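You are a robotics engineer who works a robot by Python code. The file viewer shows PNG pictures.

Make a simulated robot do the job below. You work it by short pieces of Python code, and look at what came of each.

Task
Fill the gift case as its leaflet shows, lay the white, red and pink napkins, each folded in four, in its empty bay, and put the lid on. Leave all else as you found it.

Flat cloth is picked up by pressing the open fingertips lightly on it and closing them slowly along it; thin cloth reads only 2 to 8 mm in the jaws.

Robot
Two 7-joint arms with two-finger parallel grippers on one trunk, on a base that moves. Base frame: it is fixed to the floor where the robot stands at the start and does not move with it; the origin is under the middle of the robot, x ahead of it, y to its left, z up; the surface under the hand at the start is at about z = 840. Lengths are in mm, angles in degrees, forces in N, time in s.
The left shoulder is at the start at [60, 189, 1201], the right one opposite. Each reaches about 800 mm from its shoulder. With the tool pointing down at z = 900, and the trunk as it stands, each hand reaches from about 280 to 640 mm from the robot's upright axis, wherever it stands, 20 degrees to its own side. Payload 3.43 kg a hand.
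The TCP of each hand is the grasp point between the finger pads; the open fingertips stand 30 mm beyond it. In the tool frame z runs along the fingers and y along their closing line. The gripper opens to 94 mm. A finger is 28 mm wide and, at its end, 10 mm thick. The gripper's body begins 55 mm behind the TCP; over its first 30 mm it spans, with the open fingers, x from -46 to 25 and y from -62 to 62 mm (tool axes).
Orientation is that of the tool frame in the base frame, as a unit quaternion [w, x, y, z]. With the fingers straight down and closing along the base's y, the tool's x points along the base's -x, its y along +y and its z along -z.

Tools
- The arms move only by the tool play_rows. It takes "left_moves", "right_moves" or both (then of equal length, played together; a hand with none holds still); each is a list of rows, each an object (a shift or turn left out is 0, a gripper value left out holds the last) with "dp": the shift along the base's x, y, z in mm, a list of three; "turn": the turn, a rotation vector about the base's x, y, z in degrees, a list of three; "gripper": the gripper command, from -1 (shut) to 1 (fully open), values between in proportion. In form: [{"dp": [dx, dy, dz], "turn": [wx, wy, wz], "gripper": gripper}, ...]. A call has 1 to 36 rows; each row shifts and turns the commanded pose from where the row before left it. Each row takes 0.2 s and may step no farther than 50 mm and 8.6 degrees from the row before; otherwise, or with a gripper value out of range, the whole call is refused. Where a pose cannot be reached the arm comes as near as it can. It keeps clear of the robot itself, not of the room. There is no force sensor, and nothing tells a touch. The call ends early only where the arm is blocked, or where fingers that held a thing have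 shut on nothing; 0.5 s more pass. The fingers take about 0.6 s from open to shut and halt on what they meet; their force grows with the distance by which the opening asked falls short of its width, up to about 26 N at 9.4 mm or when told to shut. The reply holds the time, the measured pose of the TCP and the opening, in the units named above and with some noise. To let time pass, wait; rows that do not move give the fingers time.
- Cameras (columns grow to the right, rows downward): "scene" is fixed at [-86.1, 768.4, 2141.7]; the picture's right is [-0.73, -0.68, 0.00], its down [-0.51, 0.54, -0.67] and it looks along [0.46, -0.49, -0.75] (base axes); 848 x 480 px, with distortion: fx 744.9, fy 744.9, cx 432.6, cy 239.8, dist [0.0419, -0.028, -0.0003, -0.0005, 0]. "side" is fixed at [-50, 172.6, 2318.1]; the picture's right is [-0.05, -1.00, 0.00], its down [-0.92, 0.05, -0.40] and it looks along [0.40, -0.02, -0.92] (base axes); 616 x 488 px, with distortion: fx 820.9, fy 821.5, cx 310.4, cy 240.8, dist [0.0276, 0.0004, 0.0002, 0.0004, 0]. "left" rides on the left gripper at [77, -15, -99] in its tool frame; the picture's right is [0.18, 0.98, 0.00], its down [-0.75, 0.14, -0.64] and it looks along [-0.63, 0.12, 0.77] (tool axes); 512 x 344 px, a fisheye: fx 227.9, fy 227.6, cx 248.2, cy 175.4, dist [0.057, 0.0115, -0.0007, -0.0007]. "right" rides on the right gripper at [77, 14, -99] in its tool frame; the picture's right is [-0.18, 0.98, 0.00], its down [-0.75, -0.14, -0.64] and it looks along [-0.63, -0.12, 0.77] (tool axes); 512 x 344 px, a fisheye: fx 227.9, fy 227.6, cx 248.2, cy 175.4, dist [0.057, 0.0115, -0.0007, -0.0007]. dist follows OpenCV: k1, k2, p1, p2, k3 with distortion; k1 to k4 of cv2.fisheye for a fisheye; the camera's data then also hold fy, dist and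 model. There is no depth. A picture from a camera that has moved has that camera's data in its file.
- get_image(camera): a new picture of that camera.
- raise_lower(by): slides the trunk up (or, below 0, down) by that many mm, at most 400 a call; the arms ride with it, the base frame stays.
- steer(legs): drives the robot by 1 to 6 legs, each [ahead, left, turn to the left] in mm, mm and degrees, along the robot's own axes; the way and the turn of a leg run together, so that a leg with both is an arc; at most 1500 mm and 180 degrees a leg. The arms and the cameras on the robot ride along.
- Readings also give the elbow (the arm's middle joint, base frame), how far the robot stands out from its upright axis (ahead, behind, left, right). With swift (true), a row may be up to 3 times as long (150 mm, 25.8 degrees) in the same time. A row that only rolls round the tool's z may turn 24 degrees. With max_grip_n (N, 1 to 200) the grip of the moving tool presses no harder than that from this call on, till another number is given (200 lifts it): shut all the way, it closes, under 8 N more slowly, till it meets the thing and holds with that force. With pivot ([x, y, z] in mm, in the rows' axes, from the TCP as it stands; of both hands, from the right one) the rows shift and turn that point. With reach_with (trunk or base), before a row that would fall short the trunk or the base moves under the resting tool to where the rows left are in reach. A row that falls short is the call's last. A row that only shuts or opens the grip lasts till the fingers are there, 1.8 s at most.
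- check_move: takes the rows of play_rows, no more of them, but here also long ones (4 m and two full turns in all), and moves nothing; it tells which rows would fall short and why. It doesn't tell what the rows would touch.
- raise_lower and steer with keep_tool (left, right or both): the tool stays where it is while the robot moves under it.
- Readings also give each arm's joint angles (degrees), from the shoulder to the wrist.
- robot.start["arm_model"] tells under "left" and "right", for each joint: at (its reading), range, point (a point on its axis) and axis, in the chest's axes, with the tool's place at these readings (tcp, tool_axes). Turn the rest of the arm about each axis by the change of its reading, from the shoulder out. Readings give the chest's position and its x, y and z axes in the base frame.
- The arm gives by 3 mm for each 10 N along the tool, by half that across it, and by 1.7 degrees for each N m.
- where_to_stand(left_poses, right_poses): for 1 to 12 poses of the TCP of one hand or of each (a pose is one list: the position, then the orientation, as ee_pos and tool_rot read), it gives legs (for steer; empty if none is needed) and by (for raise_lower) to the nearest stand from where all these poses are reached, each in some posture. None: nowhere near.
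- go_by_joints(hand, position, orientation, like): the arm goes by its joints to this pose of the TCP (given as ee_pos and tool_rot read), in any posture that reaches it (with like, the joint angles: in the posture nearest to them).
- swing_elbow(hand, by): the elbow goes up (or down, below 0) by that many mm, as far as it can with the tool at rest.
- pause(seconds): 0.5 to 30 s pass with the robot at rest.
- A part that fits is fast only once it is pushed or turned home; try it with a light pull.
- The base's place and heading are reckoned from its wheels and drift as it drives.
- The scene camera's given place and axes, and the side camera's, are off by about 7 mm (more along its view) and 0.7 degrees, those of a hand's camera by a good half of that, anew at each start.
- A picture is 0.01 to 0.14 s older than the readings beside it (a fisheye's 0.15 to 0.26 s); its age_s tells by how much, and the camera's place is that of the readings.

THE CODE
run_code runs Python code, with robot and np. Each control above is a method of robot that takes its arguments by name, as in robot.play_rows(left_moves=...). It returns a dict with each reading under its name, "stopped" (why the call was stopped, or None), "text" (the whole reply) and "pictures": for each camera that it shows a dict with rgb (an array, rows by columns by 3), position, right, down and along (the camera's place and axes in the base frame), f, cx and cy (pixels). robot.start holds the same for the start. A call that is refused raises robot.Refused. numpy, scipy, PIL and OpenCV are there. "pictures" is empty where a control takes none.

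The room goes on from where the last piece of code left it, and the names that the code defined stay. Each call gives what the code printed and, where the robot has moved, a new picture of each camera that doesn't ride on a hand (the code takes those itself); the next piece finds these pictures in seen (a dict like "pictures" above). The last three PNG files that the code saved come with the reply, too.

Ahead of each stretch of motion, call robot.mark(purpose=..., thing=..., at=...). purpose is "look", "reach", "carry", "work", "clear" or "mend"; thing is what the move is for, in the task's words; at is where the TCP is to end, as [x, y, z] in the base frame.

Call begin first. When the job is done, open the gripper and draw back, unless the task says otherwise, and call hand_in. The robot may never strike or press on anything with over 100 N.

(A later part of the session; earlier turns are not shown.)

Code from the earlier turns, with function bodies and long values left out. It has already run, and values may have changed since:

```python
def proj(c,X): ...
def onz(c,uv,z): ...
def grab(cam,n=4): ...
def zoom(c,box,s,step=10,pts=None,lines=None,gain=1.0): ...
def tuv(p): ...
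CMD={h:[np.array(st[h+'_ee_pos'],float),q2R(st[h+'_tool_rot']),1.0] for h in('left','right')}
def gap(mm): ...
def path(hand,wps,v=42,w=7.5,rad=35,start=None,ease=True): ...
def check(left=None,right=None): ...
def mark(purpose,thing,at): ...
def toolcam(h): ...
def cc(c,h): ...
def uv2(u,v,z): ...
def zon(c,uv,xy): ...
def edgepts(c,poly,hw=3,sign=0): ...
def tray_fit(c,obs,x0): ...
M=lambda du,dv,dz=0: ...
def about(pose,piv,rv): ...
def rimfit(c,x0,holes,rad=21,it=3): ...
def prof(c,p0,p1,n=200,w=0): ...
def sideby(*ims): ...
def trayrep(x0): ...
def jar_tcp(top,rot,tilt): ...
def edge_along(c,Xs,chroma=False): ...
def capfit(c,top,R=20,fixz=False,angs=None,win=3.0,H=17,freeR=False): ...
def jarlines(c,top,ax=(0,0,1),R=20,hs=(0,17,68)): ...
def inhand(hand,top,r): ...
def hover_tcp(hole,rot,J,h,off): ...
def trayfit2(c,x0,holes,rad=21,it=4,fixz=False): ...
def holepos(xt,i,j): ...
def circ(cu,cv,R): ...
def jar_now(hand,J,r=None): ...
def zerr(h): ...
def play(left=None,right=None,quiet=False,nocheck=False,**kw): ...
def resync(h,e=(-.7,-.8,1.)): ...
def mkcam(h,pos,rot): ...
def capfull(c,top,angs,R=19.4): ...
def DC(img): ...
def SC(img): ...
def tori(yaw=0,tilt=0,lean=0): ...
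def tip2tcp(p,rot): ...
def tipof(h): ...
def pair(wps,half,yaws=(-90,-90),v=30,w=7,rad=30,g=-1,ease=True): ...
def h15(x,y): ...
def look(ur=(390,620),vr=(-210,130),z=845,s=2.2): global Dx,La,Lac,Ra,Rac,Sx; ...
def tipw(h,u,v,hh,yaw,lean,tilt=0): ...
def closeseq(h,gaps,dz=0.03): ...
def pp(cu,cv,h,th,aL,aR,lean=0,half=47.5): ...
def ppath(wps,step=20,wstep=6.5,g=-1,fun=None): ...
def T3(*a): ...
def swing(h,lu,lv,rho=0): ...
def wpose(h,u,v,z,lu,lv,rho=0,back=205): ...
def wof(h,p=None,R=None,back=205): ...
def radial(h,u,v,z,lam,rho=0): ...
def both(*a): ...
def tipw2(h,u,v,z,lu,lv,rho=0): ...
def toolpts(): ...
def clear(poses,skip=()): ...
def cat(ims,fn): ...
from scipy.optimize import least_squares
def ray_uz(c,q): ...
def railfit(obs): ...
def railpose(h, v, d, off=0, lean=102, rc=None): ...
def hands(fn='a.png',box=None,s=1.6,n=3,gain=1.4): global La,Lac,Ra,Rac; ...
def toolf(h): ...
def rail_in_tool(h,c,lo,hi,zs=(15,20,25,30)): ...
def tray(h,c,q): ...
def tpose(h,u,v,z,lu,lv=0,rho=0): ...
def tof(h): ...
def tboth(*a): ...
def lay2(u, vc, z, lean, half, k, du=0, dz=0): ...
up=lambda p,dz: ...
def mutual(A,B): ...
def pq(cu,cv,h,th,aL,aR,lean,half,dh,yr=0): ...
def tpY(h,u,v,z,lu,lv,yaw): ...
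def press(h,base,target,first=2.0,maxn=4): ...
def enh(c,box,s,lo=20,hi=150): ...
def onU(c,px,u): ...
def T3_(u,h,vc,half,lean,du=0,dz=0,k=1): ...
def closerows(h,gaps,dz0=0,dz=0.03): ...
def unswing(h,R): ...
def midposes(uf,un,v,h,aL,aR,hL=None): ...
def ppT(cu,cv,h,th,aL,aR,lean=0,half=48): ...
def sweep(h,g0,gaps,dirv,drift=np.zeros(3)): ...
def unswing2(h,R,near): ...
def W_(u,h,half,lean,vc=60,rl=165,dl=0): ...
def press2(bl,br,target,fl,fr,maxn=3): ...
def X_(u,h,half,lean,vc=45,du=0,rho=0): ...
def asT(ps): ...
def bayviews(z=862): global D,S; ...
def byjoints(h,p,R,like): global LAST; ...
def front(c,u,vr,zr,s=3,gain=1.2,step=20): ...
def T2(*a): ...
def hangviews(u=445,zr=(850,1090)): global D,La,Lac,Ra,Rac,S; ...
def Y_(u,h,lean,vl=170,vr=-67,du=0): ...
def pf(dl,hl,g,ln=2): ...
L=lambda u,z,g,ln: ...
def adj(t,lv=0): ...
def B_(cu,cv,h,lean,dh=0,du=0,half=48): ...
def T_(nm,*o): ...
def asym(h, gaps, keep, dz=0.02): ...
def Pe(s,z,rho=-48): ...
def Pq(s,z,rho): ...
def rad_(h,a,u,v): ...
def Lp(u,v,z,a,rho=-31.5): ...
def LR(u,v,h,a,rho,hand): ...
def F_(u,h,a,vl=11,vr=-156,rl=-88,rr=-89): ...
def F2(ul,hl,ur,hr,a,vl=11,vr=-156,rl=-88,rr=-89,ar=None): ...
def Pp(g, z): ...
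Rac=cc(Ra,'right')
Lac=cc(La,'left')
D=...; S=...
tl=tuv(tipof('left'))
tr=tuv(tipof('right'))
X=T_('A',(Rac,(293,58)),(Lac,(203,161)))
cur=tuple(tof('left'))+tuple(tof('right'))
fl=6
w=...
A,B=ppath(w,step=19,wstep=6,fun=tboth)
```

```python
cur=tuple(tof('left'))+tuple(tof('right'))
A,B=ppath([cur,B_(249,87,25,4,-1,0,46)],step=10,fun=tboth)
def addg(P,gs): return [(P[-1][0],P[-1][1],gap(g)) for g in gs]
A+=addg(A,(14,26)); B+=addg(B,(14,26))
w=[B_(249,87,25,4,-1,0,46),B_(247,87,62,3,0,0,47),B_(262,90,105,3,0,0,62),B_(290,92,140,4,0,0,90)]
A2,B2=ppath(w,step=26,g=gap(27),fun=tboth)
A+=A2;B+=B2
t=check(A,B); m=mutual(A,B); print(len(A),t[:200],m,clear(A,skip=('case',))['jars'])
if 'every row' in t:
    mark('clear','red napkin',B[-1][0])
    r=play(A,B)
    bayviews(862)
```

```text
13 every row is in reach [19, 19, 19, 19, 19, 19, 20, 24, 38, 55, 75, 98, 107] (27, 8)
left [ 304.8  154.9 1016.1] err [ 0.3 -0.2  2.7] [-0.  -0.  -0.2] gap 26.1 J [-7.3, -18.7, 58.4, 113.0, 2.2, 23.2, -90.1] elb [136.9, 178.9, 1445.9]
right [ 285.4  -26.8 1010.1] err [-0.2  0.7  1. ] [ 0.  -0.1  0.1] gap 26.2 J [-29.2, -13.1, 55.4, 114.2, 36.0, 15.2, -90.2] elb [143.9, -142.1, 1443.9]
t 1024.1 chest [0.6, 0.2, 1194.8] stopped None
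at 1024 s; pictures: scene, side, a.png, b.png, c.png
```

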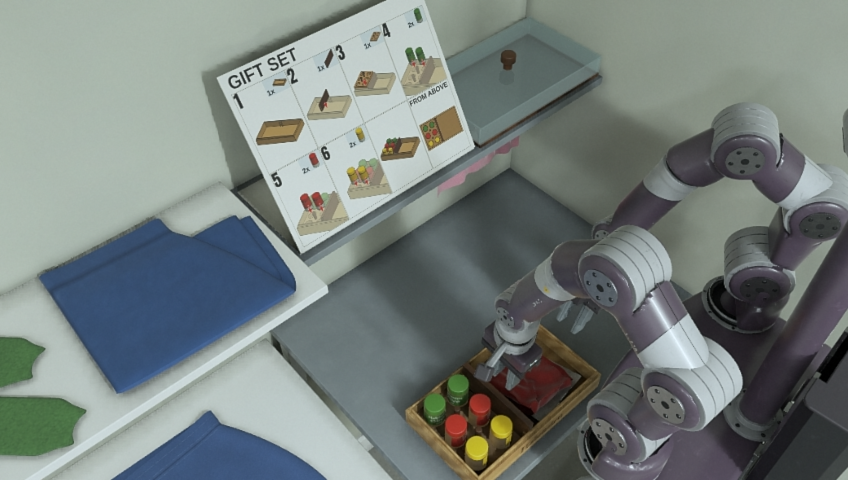

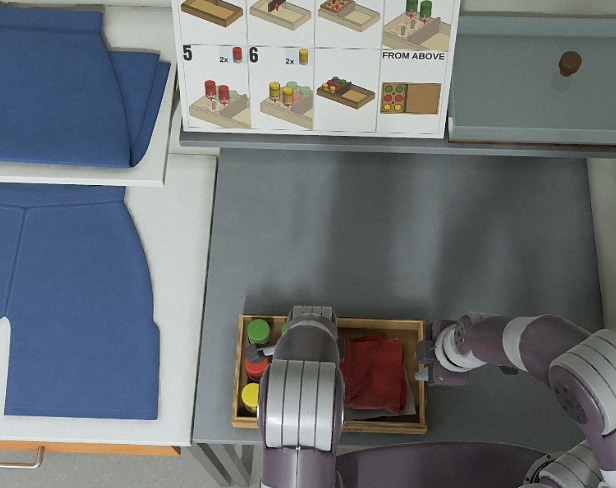

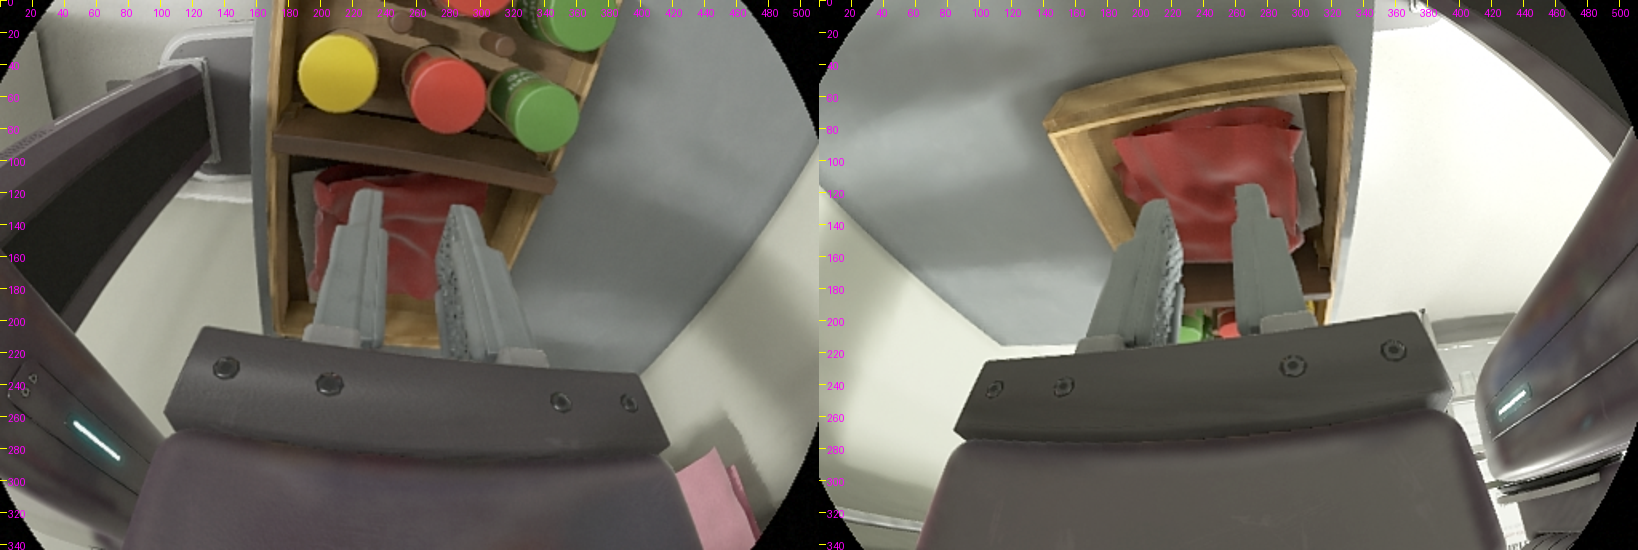

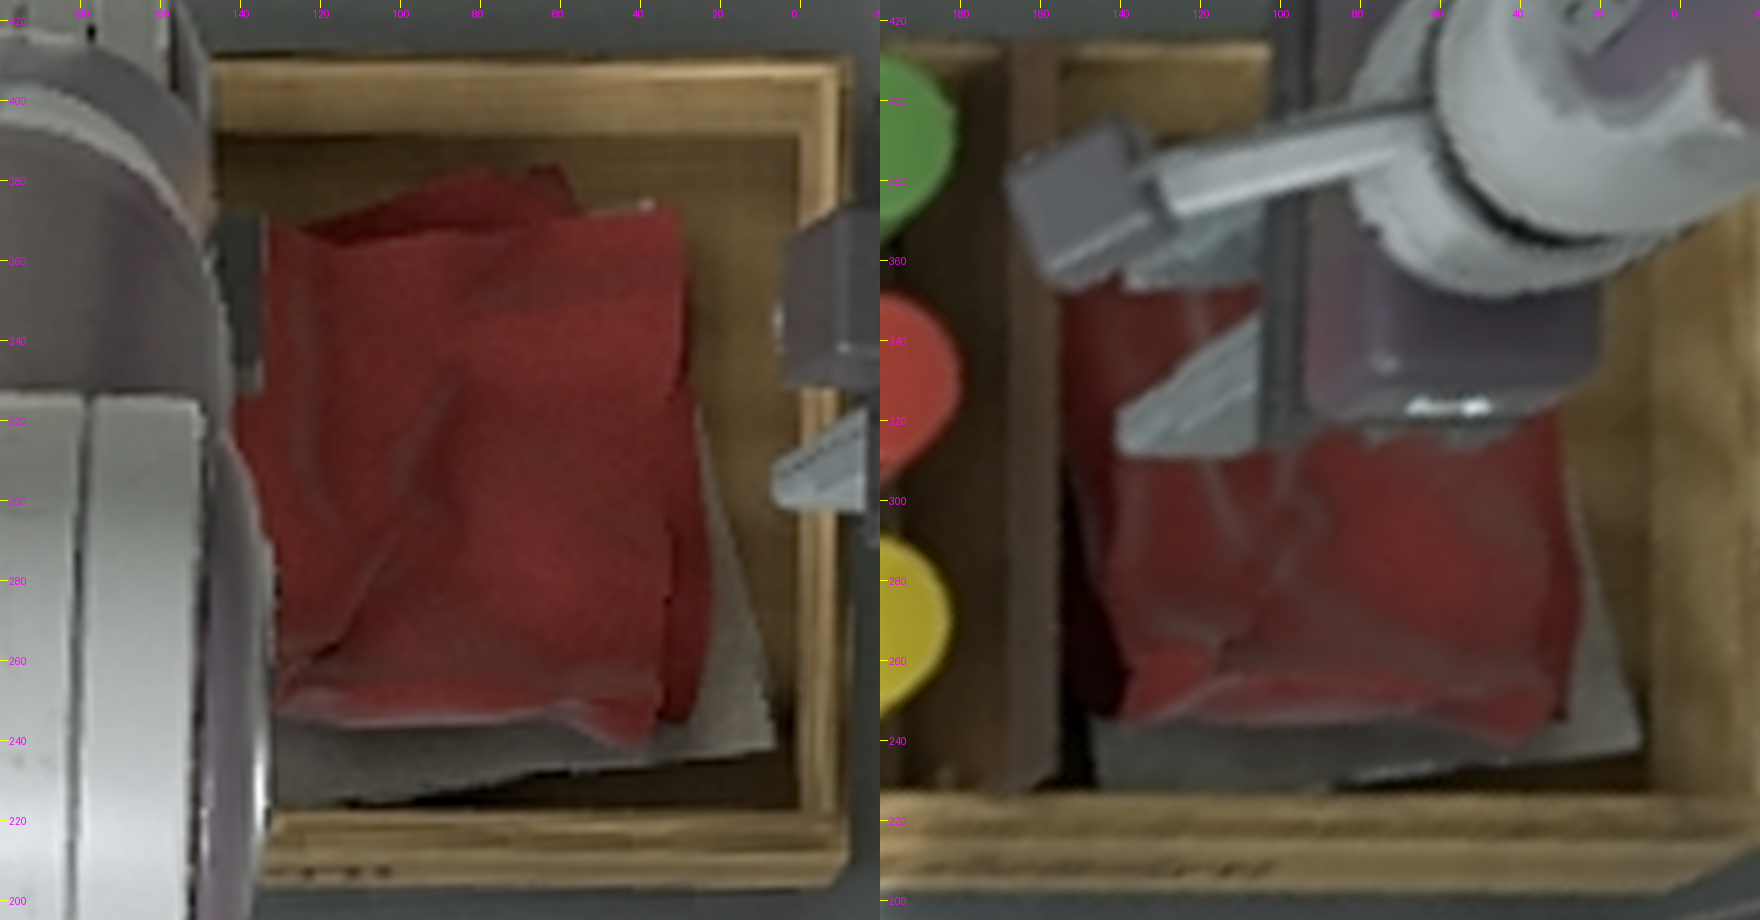

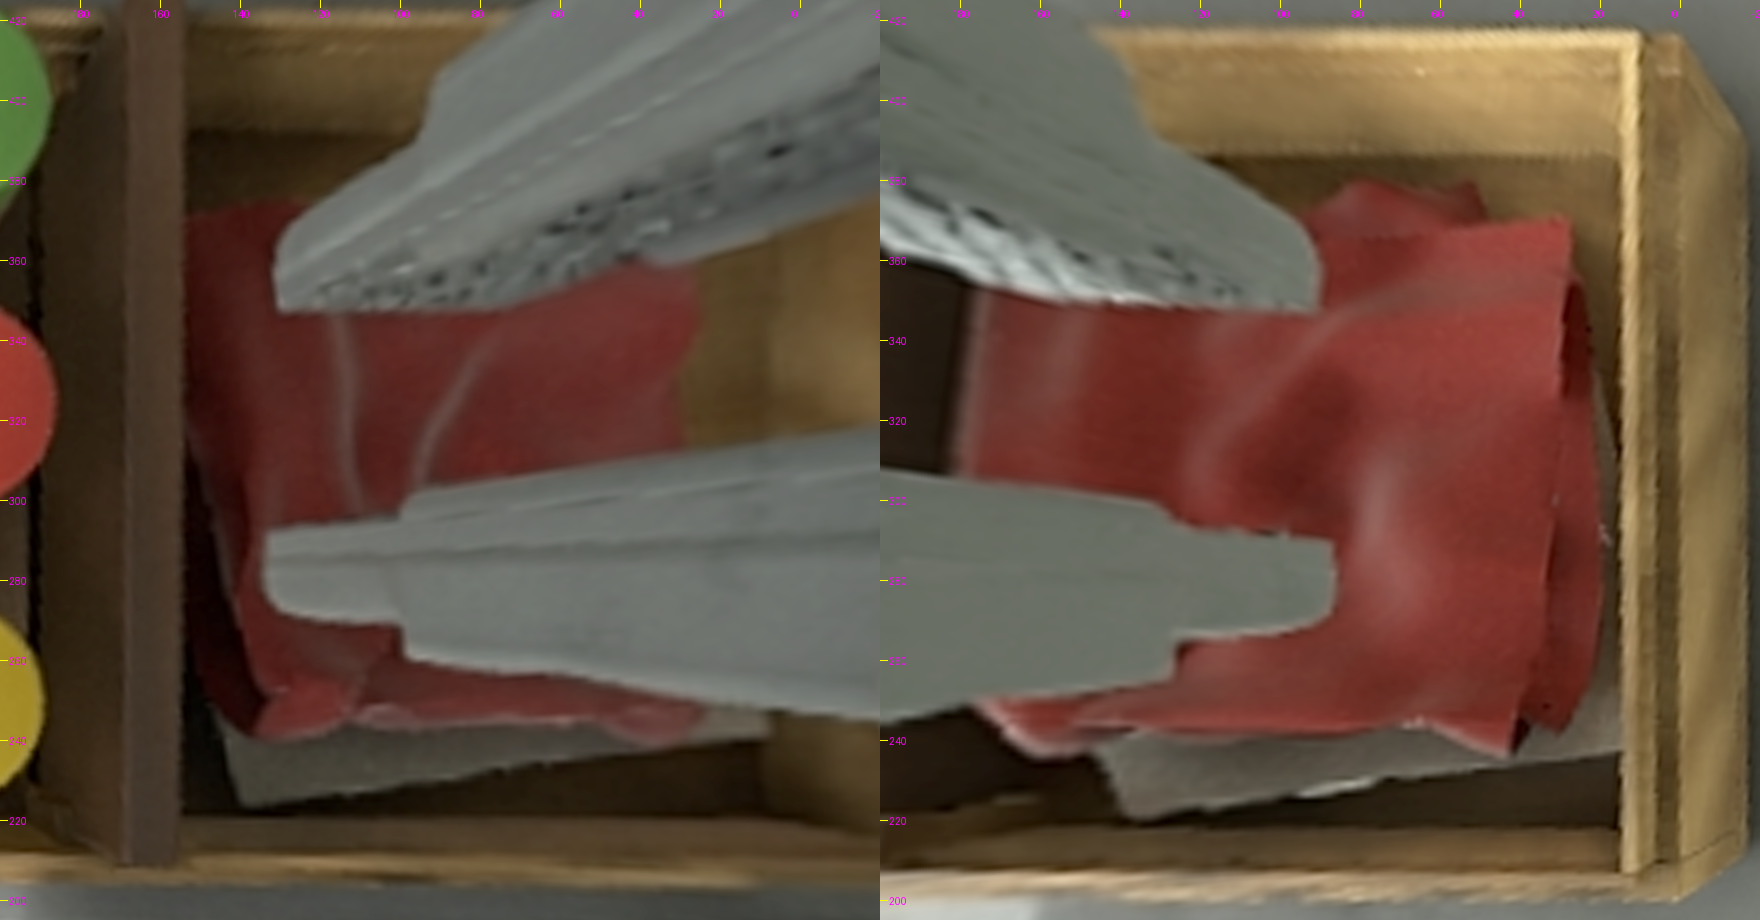

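```python
cur=tuple(wof('left'))+tuple(wof('right')); print(np.round(cur,1))
w=[cur,radial('left',318,125,1200,16)+radial('right',318,-105,1192,16),radial('left',345,60,1178,36)+radial('right',345,-160,1172,36),(365,-5,1140,66,-14,0, 365,-205,1138,68,-2,0),(378,-32,1108,96,0,0, 378,-216,1105,96,0,0)]
A,B=ppath(w,step=44,wstep=7,g=gap(32),fun=both)
t=check(A,B); m=mutual(A,B); print(len(A),t,m,clear(A),clear(B))
```

```text
[ 274.6  186.1 1217.9    4.    -1.    -0.   273.1  -48.9 1208.     3.9   13.5    0.5]
18 every row is in reach [109, 114, 116, 113, 103, 91, 83, 81, 81, 81, 80, 79, 78, 79, 82, 86, 88, 88] {'shelf': (51, 17), 'leaflet': (64, 17), 'wshelf': (224, 0), 'wall': (249, 13), 'case': (73, 4), 'jars': (60, 1), 'table': (126, 4)} {'shelf': (53, 17), 'leaflet': (178, 17), 'wshelf': (424, 0), 'wall': (29, 15), 'case': (79, 1), 'jars': (181, 0), 'table': (118, 4)}
at 1024 s; pictures: scene, side
```

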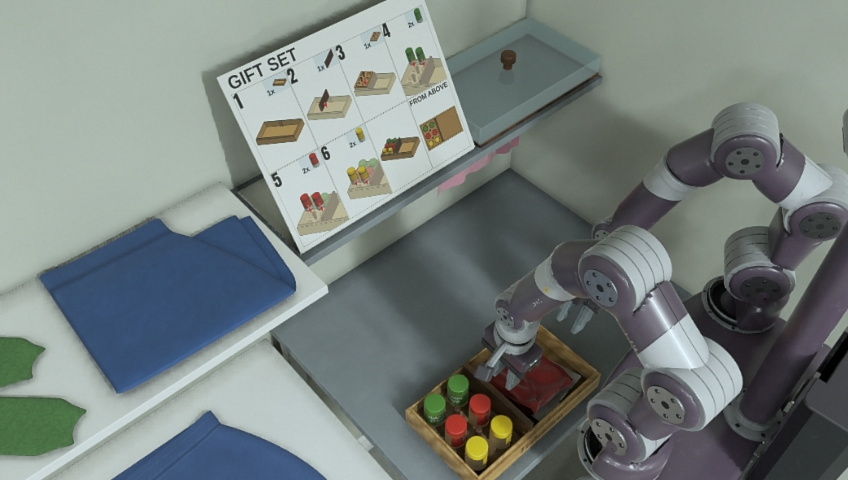

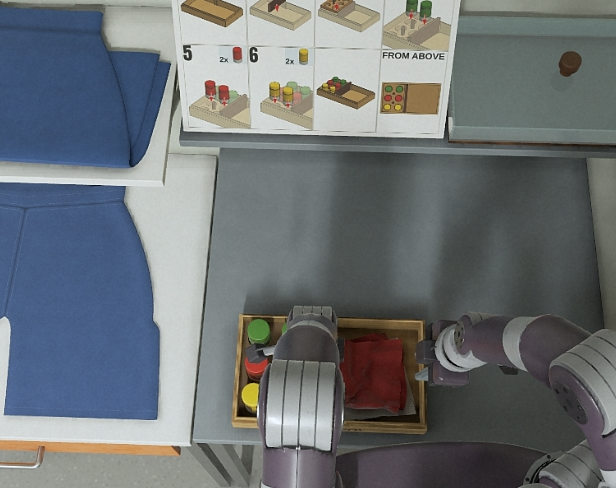

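```python
mark('reach','pink napkin',B[-1][0])
r=play(A,B)
S=SC(grab('scene',4)); hands('a.png')
cat([front(Lac,682,(-300,40),(990,1220),s=2.8),front(Rac,682,(-300,40),(990,1220),s=2.8)],'b.png')
```

```text
left [ 577.3  -87.3 1131.4] err [ 0.9 -1.7  2. ] [ 0.1  0.3 -0.1] gap 32.2 J [-39.3, 21.9, 66.7, 55.9, 37.2, -66.6, -110.7] elb [229.1, 50.0, 1312.0]
right [ 559.8 -268.8 1127.3] err [0.4 0.  0.9] [ 0.1 -0.  -0. ] gap 32.2 J [11.5, 9.4, 67.1, 86.3, -6.2, -79.0, -88.1] elb [244.7, -225.9, 1355.1]
t 1028.4 chest [1.9, -1.2, 1195.3] stopped None
at 1028 s; pictures: scene, side, a.png, b.png
```

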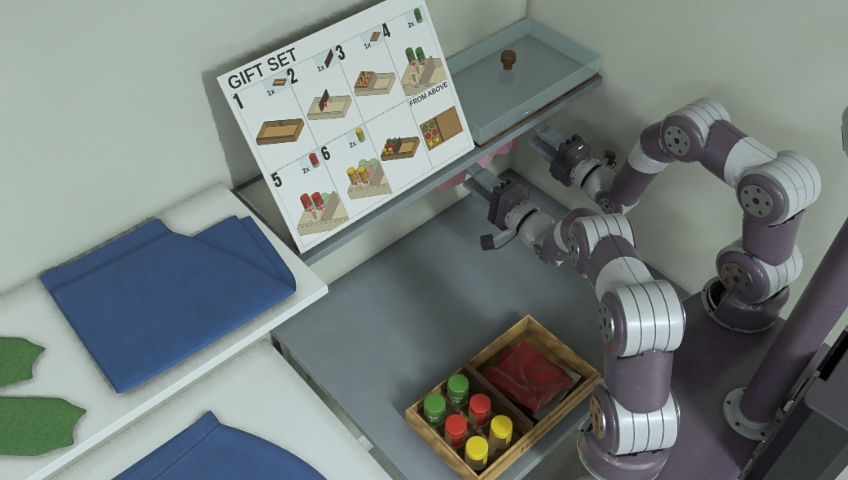

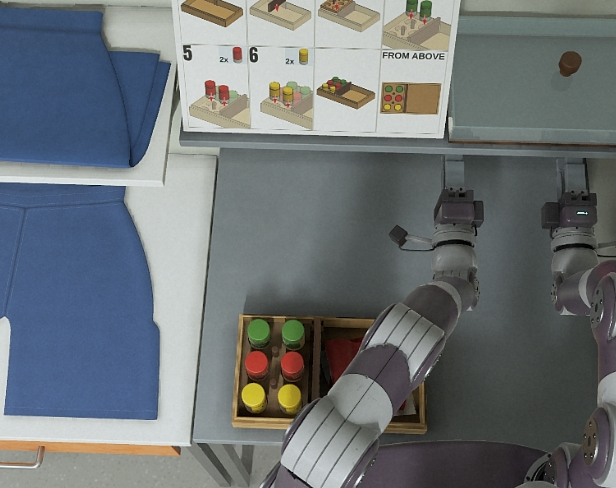

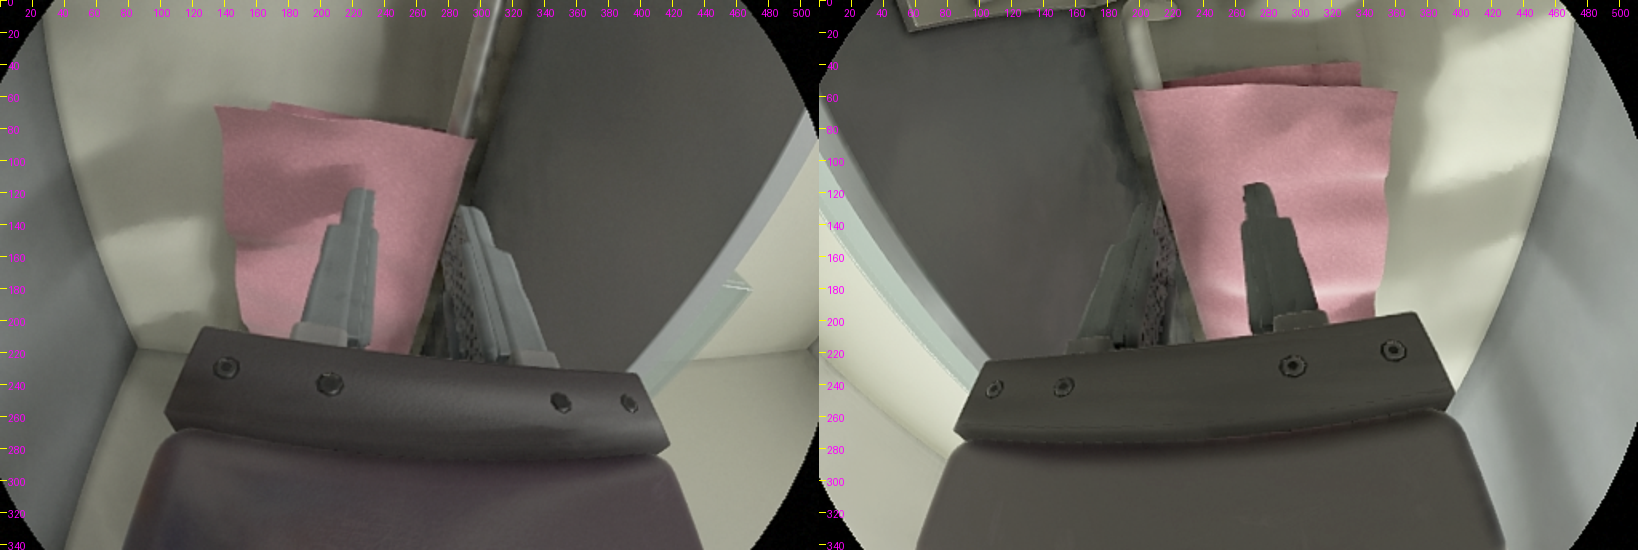

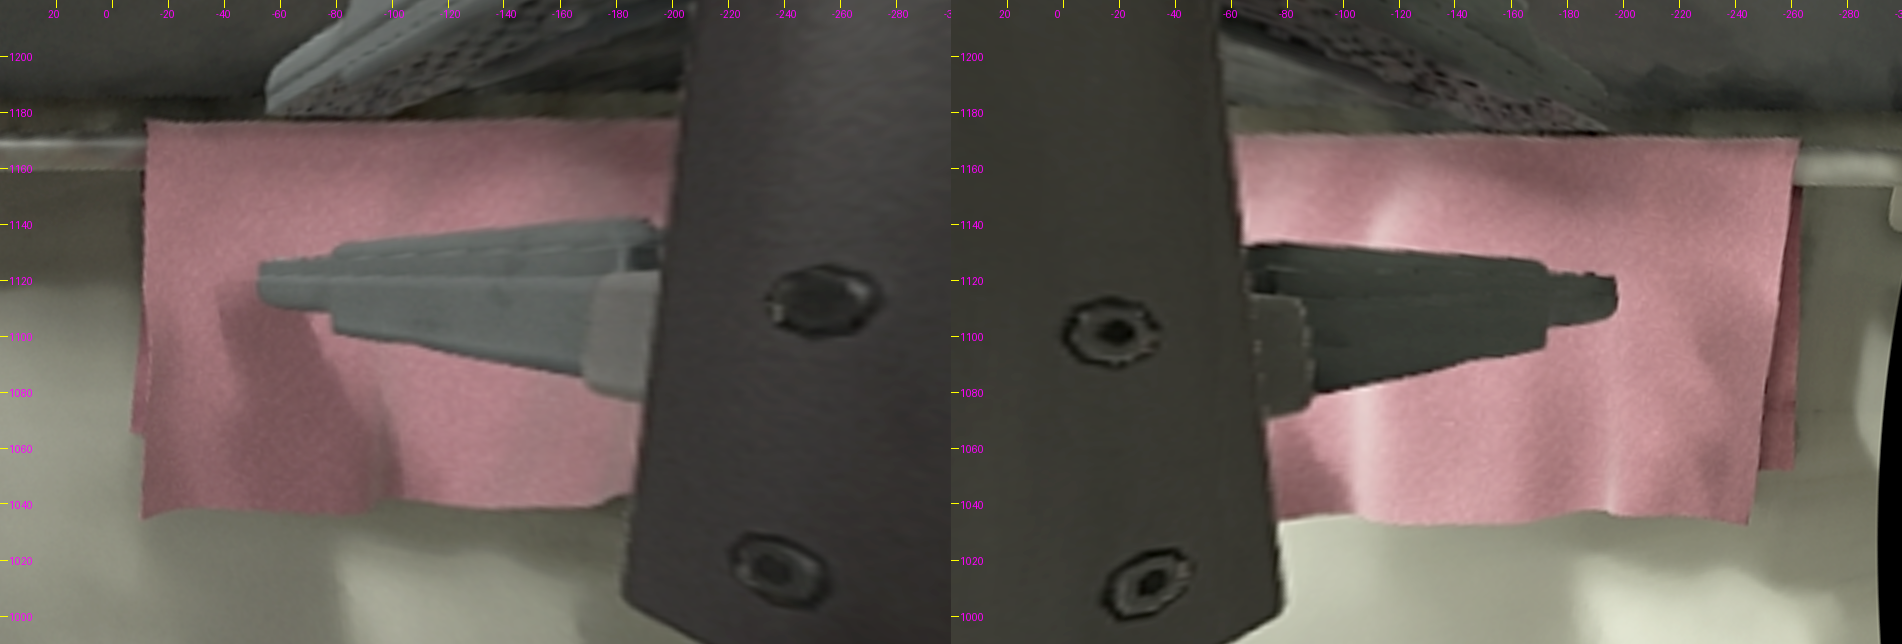

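```python
La0=cc(grab('left',6),'left'); Ra0=cc(grab('right',6),'right')
cat([zoom(La0,(255,20,335,110),9,step=5,gain=1.2),zoom(Ra0,(170,0,250,90),9,step=5,gain=1.2)],'a.png')
RC2={'left':(689.5,1167.7),'right':(691,1162.8)}
pl,Rl=railpose('left',-31,-32,0,102,RC2['left']); pr,Rr=railpose('right',-222,-32,0,102,RC2['right'])
A=path('left',[(pl,Rl,gap(32))],v=22); B=path('right',[(pr,Rr,gap(32))],v=22)
print(check(A,B),clear(A),clear(B))
mark('reach','pink napkin',pr)
r=play(A,B)
La1=cc(grab('left',6),'left'); Ra1=cc(grab('right',6),'right')
cat([zoom(La1,(200,20,320,150),6.5,step=5,gain=1.2),zoom(Ra1,(180,20,300,150),6.5,step=5,gain=1.2)],'b.png')
```

```text
every row is in reach {'shelf': (24, 3), 'leaflet': (39, 3), 'wshelf': (345, 3), 'wall': (261, 0), 'case': (165, 1), 'jars': (224, 0), 'table': (216, 0)} {'shelf': (29, 3), 'leaflet': (176, 1), 'wshelf': (574, 0), 'wall': (24, 3), 'case': (245, 0), 'jars': (388, 0), 'table': (212, 1)}
left [ 623.6  -89.3 1156.8] err [ 0.3 -0.3  2. ] [0.3 0.2 0.1] gap 32.2 J [-35.6, 30.6, 60.3, 47.4, 32.7, -65.9, -111.7] elb [254.0, 50.2, 1295.0]
right [ 607.5 -279.  1150.8] err [0.3 0.3 0.9] [-0.  0. -0.] gap 32.2 J [11.6, 17.1, 62.6, 75.7, -6.3, -77.7, -87.4] elb [265.1, -231.1, 1340.8]
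t 1030.3 chest [2.2, -1.3, 1195.3] stopped None
at 1030 s; pictures: scene, side, a.png, b.png
```

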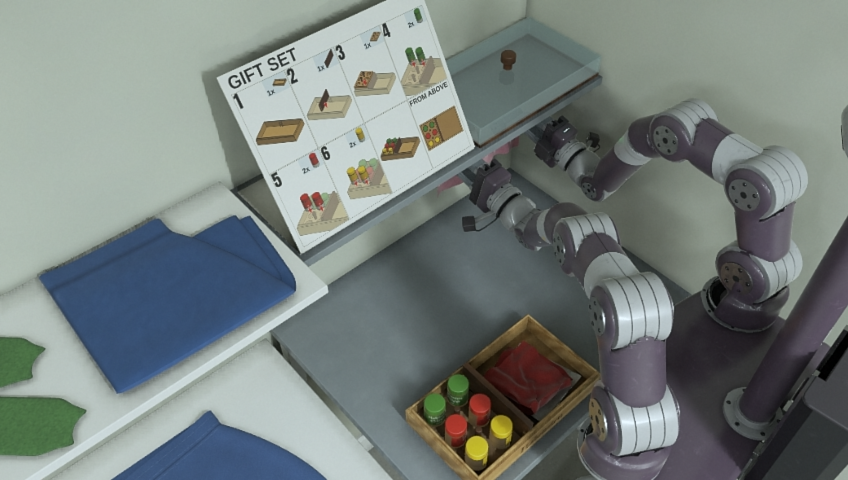

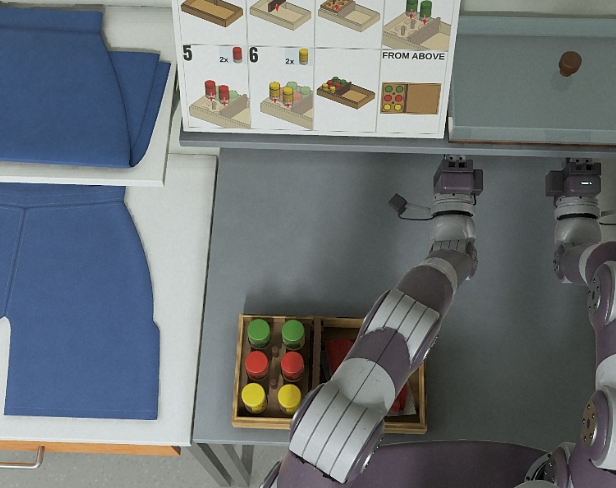

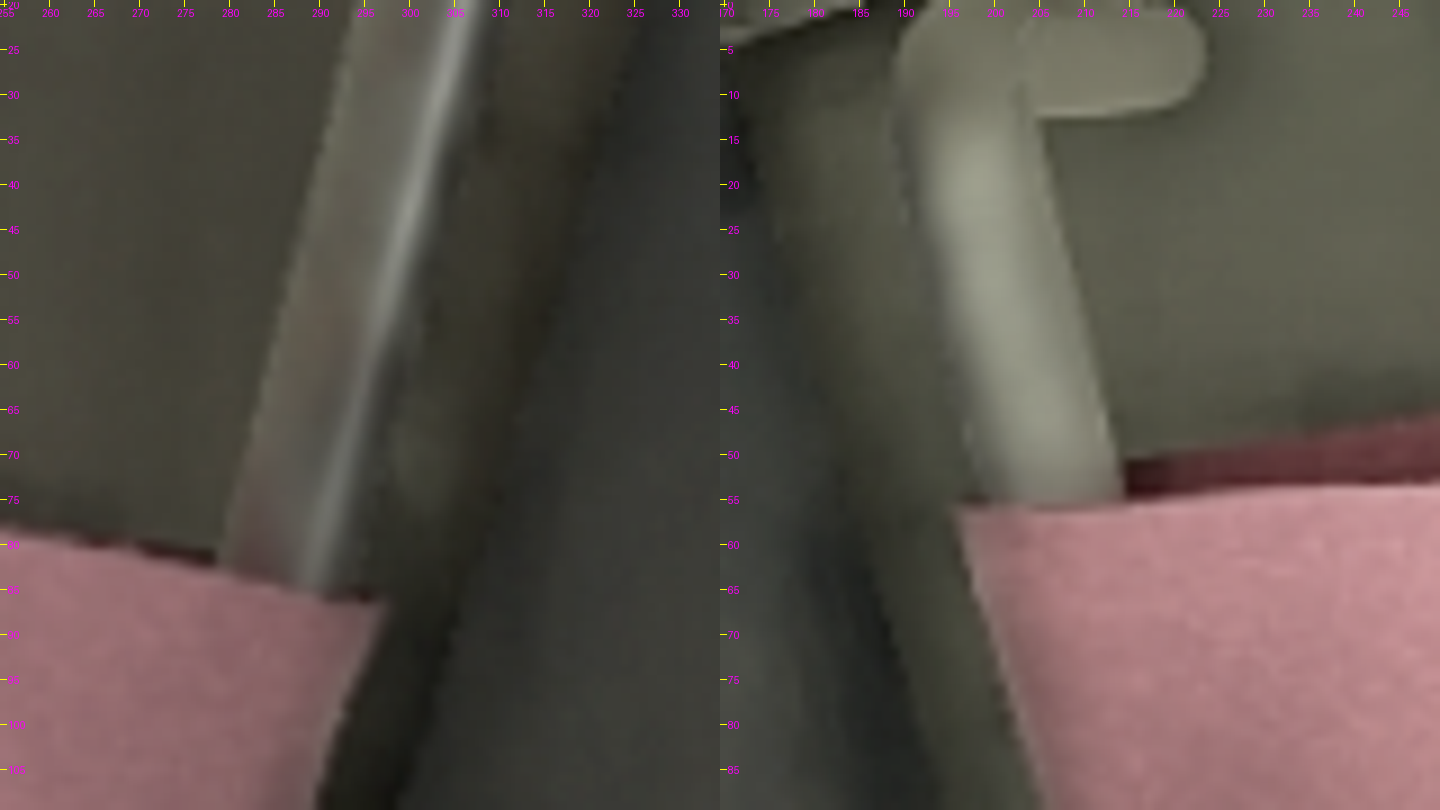

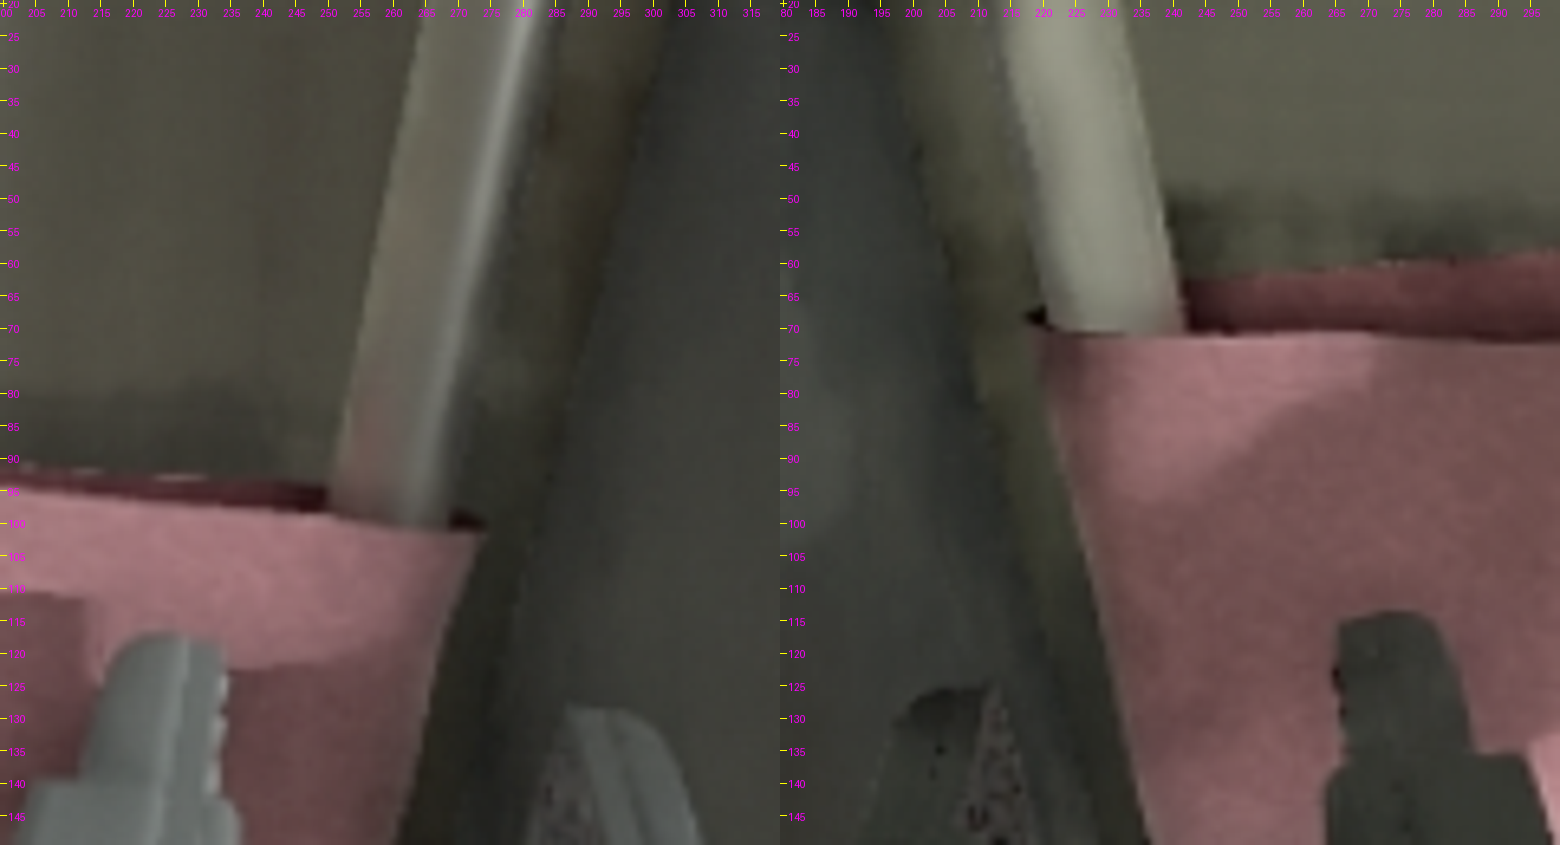

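```python
T_('L crest',(La0,(297.5,86.3)),(La1,(274.5,101)))
T_('R crest',(Ra0,(196,55.5)),(Ra1,(218,69.5)))
# lower silhouettes
def fit(obs,r=7.5):
    def res(x):
        out=[]
        for c,q,sg in obs:
            o,d=ray_uz(c,q); n=np.array([-d[2],d[0]]); n/=np.linalg.norm(n)
            out.append(n@(x-np.array([o[0],o[2]]))-sg*r)
        return out
    s=least_squares(res,[688,1163]); return s.x.round(1),np.round(s.fun,1)
oL=[(La0,(278.7,80),1),(La0,(282.5,65),1),(La0,(286.5,50),1),(La0,(292.5,25),1),(La1,(250.3,95),1),(La1,(253.2,75),1),(La1,(256.3,60),1),(La1,(261.5,35),1)]
oR=[(Ra0,(214.3,52),1),(Ra0,(211.3,40),1),(Ra0,(208,25),1),(Ra1,(242,68),1),(Ra1,(238.3,50),1),(Ra1,(234,30),1)]
print(fit(oL),fit(oR))
print(fit(oL+[(La1,(268.5,96),-1),(La1,(283,30),-1),(La0,(308,25),-1)]),fit(oR+[(Ra1,(220.5,66),-1),(Ra1,(214,30),-1),(Ra0,(197.5,53),-1),(Ra0,(190,20),-1)]))
# bottom corners
cat([zoom(La1,(70,60,200,130),6,step=5,gain=1.2),zoom(Ra1,(330,30,460,100),6,step=5,gain=1.2)],'a.png')
cat([zoom(La0,(110,45,200,95),8.5,step=5,gain=1.2),zoom(Ra0,(300,25,390,75),8.5,step=5,gain=1.2)],'b.png')
```

```text
L crest [ 690.8  -14.1 1181.2] [0.4 0.4]
R crest [ 680.7 -263.9 1169.4] [0.2 0.2]
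(array([ 703.2, 1173. ]), array([ 0.1,  0.1, -0. ,  0.3, -0.7,  0.1,  0.1,  0. ])) (array([ 673.7, 1158.8]), array([-0.2, -0.1,  0.2,  0. ,  0. ,  0. ]))
(array([ 716.8, 1176.9]), array([ 0. ,  0.1, -0.1,  0.2, -0.8,  0.1,  0.1,  0.1, -0.9,  0.1,  1.1])) (array([ 707.9, 1168.5]), array([-0.1, -0.1,  0.4, -0.1, -0.1, -0.1, -0.7,  1. , -0.8,  0.7]))
at 1030 s; pictures: a.png, b.png
```

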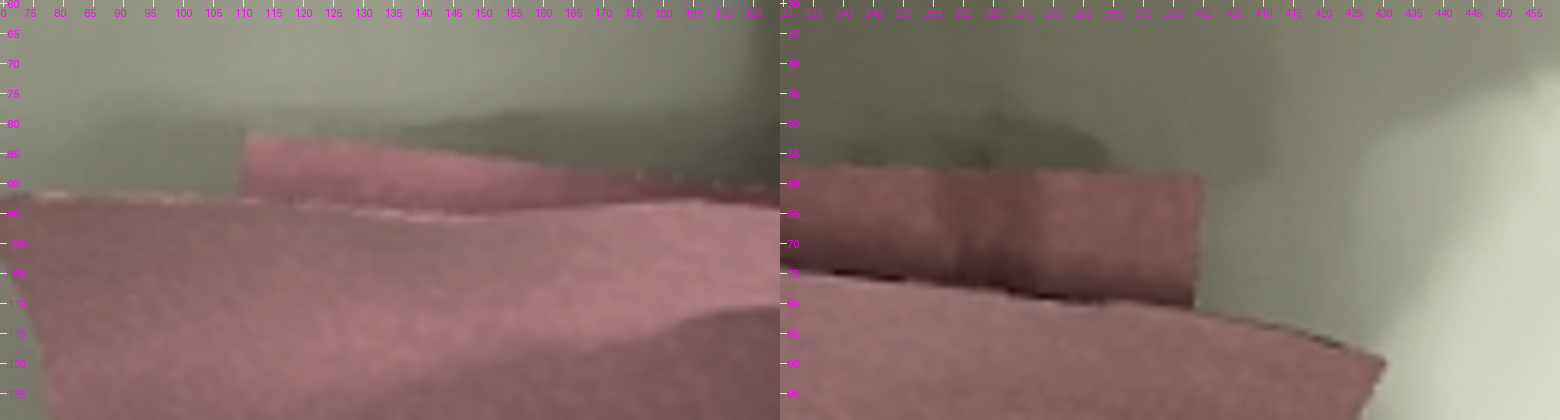

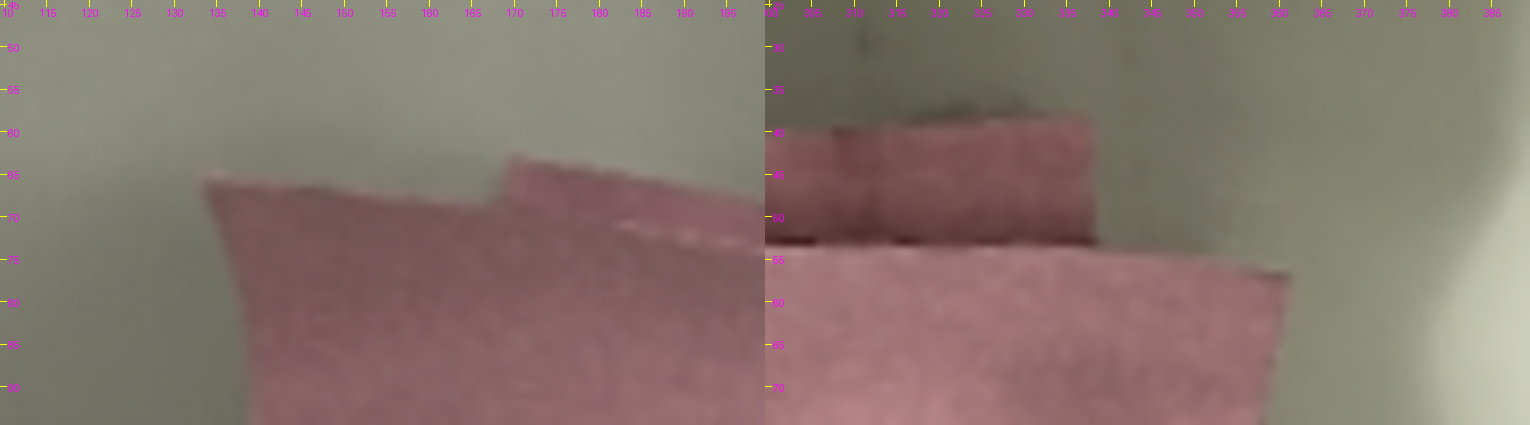

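```python
zoom(La1,(55,75,125,115),12,step=5,gain=1.2).save('a.png')
T_('L front',(La0,(133.2,65.6)),(La1,(68.5,91.7))); T_('L back',(La0,(169.5,63)),(La1,(110.3,81.5)))
T_('R front',(Ra0,(361.3,57)),(Ra1,(430.5,89.5))); T_('R back',(Ra0,(338,38)),(Ra1,(400,59)))
print(rail_in_tool('left',La1,(250.3,95),(268.5,96),zs=(55,62,69)),rail_in_tool('right',Ra1,(242,68),(220.5,66),zs=(55,62,69)))
print(rail_in_tool('left',La1,(250.3,98),(274.5,101),zs=(55,62,69)),rail_in_tool('right',Ra1,(242,70),(218,69.5),zs=(55,62,69)))
print(CMD['left'][1].apply([0,1,0]),CMD['right'][1].apply([0,1,0]))
```

```text
L front [ 702.8  -16.5 1027.1] [0.5 0.5]
L back [ 707.6  -12.4 1060.4] [0.7 0.7]
R front [ 677.2 -245.5 1034.1] [0.1 0.1]
R back [ 702.4 -257.9 1047.2] [0.2 0.2]
[(55, np.float64(-1.5), np.float64(12.4)), (62, np.float64(-0.6), np.float64(13.0)), (69, np.float64(0.2), np.float64(13.5))] [(55, np.float64(1.0), np.float64(13.5)), (62, np.float64(0.2), np.float64(14.2)), (69, np.float64(-0.6), np.float64(14.8))]
[(55, np.float64(1.2), np.float64(16.9)), (62, np.float64(2.2), np.float64(17.7)), (69, np.float64(3.1), np.float64(18.5))] [(55, np.float64(-0.2), np.float64(15.5)), (62, np.float64(-1.1), np.float64(16.2)), (69, np.float64(-1.9), np.float64(16.9))]
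[-0.2  0.   1. ] [ 0.2 -0.  -1. ]
at 1030 s; pictures: a.png
```

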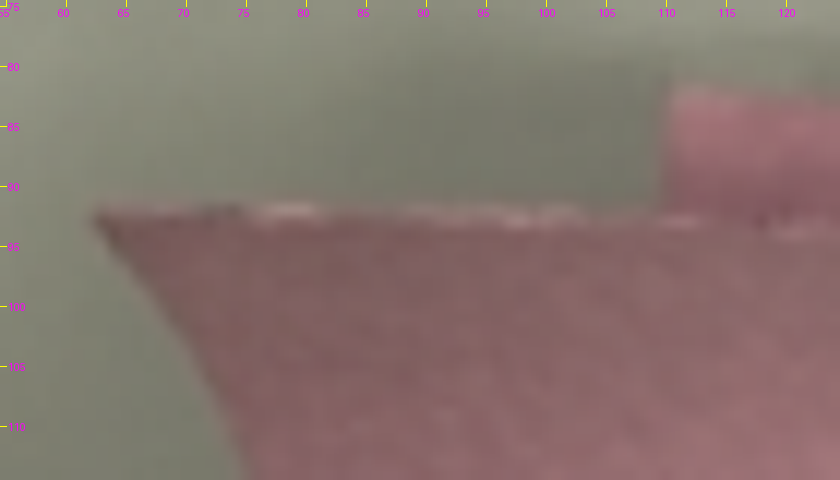

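```python
T_('L front',(La0,(133.2,65.6)),(La1,(62.3,92)))
RC2={'left':(692.5,1168.5),'right':(690,1162.8)}
pl,Rl=railpose('left',-31,4.5,0.5,102,RC2['left']); pr,Rr=railpose('right',-222,4.5,0.5,102,RC2['right'])
A=path('left',[(pl,Rl,gap(32))],v=13); B=path('right',[(pr,Rr,gap(32))],v=13)
print(check(A,B),clear(A),clear(B))
mark('reach','pink napkin',pr)
r=play(A,B)
La2=cc(grab('left',6),'left'); Ra2=cc(grab('right',6),'right')
cat([zoom(La2,(200,60,320,180),6.5,step=5,gain=1.2),zoom(Ra2,(180,50,300,170),6.5,step=5,gain=1.2)],'b.png')
cat([zoom(La2,(0,0,512,344),1.6,step=20,gain=1.3),zoom(Ra2,(0,0,512,344),1.6,step=20,gain=1.3)],'a.png')
```

```text
L front [ 683.6  -10.3 1033.6] [0.6 0.6]
every row is in reach {'shelf': (15, 4), 'leaflet': (30, 4), 'wshelf': (343, 4), 'wall': (262, 0), 'case': (166, 0), 'jars': (236, 0), 'table': (218, 0)} {'shelf': (21, 3), 'leaflet': (175, 3), 'wshelf': (577, 2), 'wall': (24, 3), 'case': (251, 0), 'jars': (393, 0), 'table': (214, 0)}
left [ 662.8  -92.7 1165.9] err [ 1.1 -0.2  2.2] [0.3 0.2 0.1] gap 32.2 J [-33.2, 38.1, 53.1, 41.3, 31.9, -60.2, -113.6] elb [273.8, 49.0, 1283.0]
right [ 642.3 -282.5 1159.1] err [ 0.7 -0.   1.1] [-0.  0. -0.] gap 32.2 J [11.0, 22.1, 58.1, 69.8, -5.9, -72.3, -87.1] elb [277.9, -231.0, 1335.1]
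t 1031.7 chest [2.4, -1.2, 1194.9] stopped None
at 1032 s; pictures: scene, side, b.png, a.png
```

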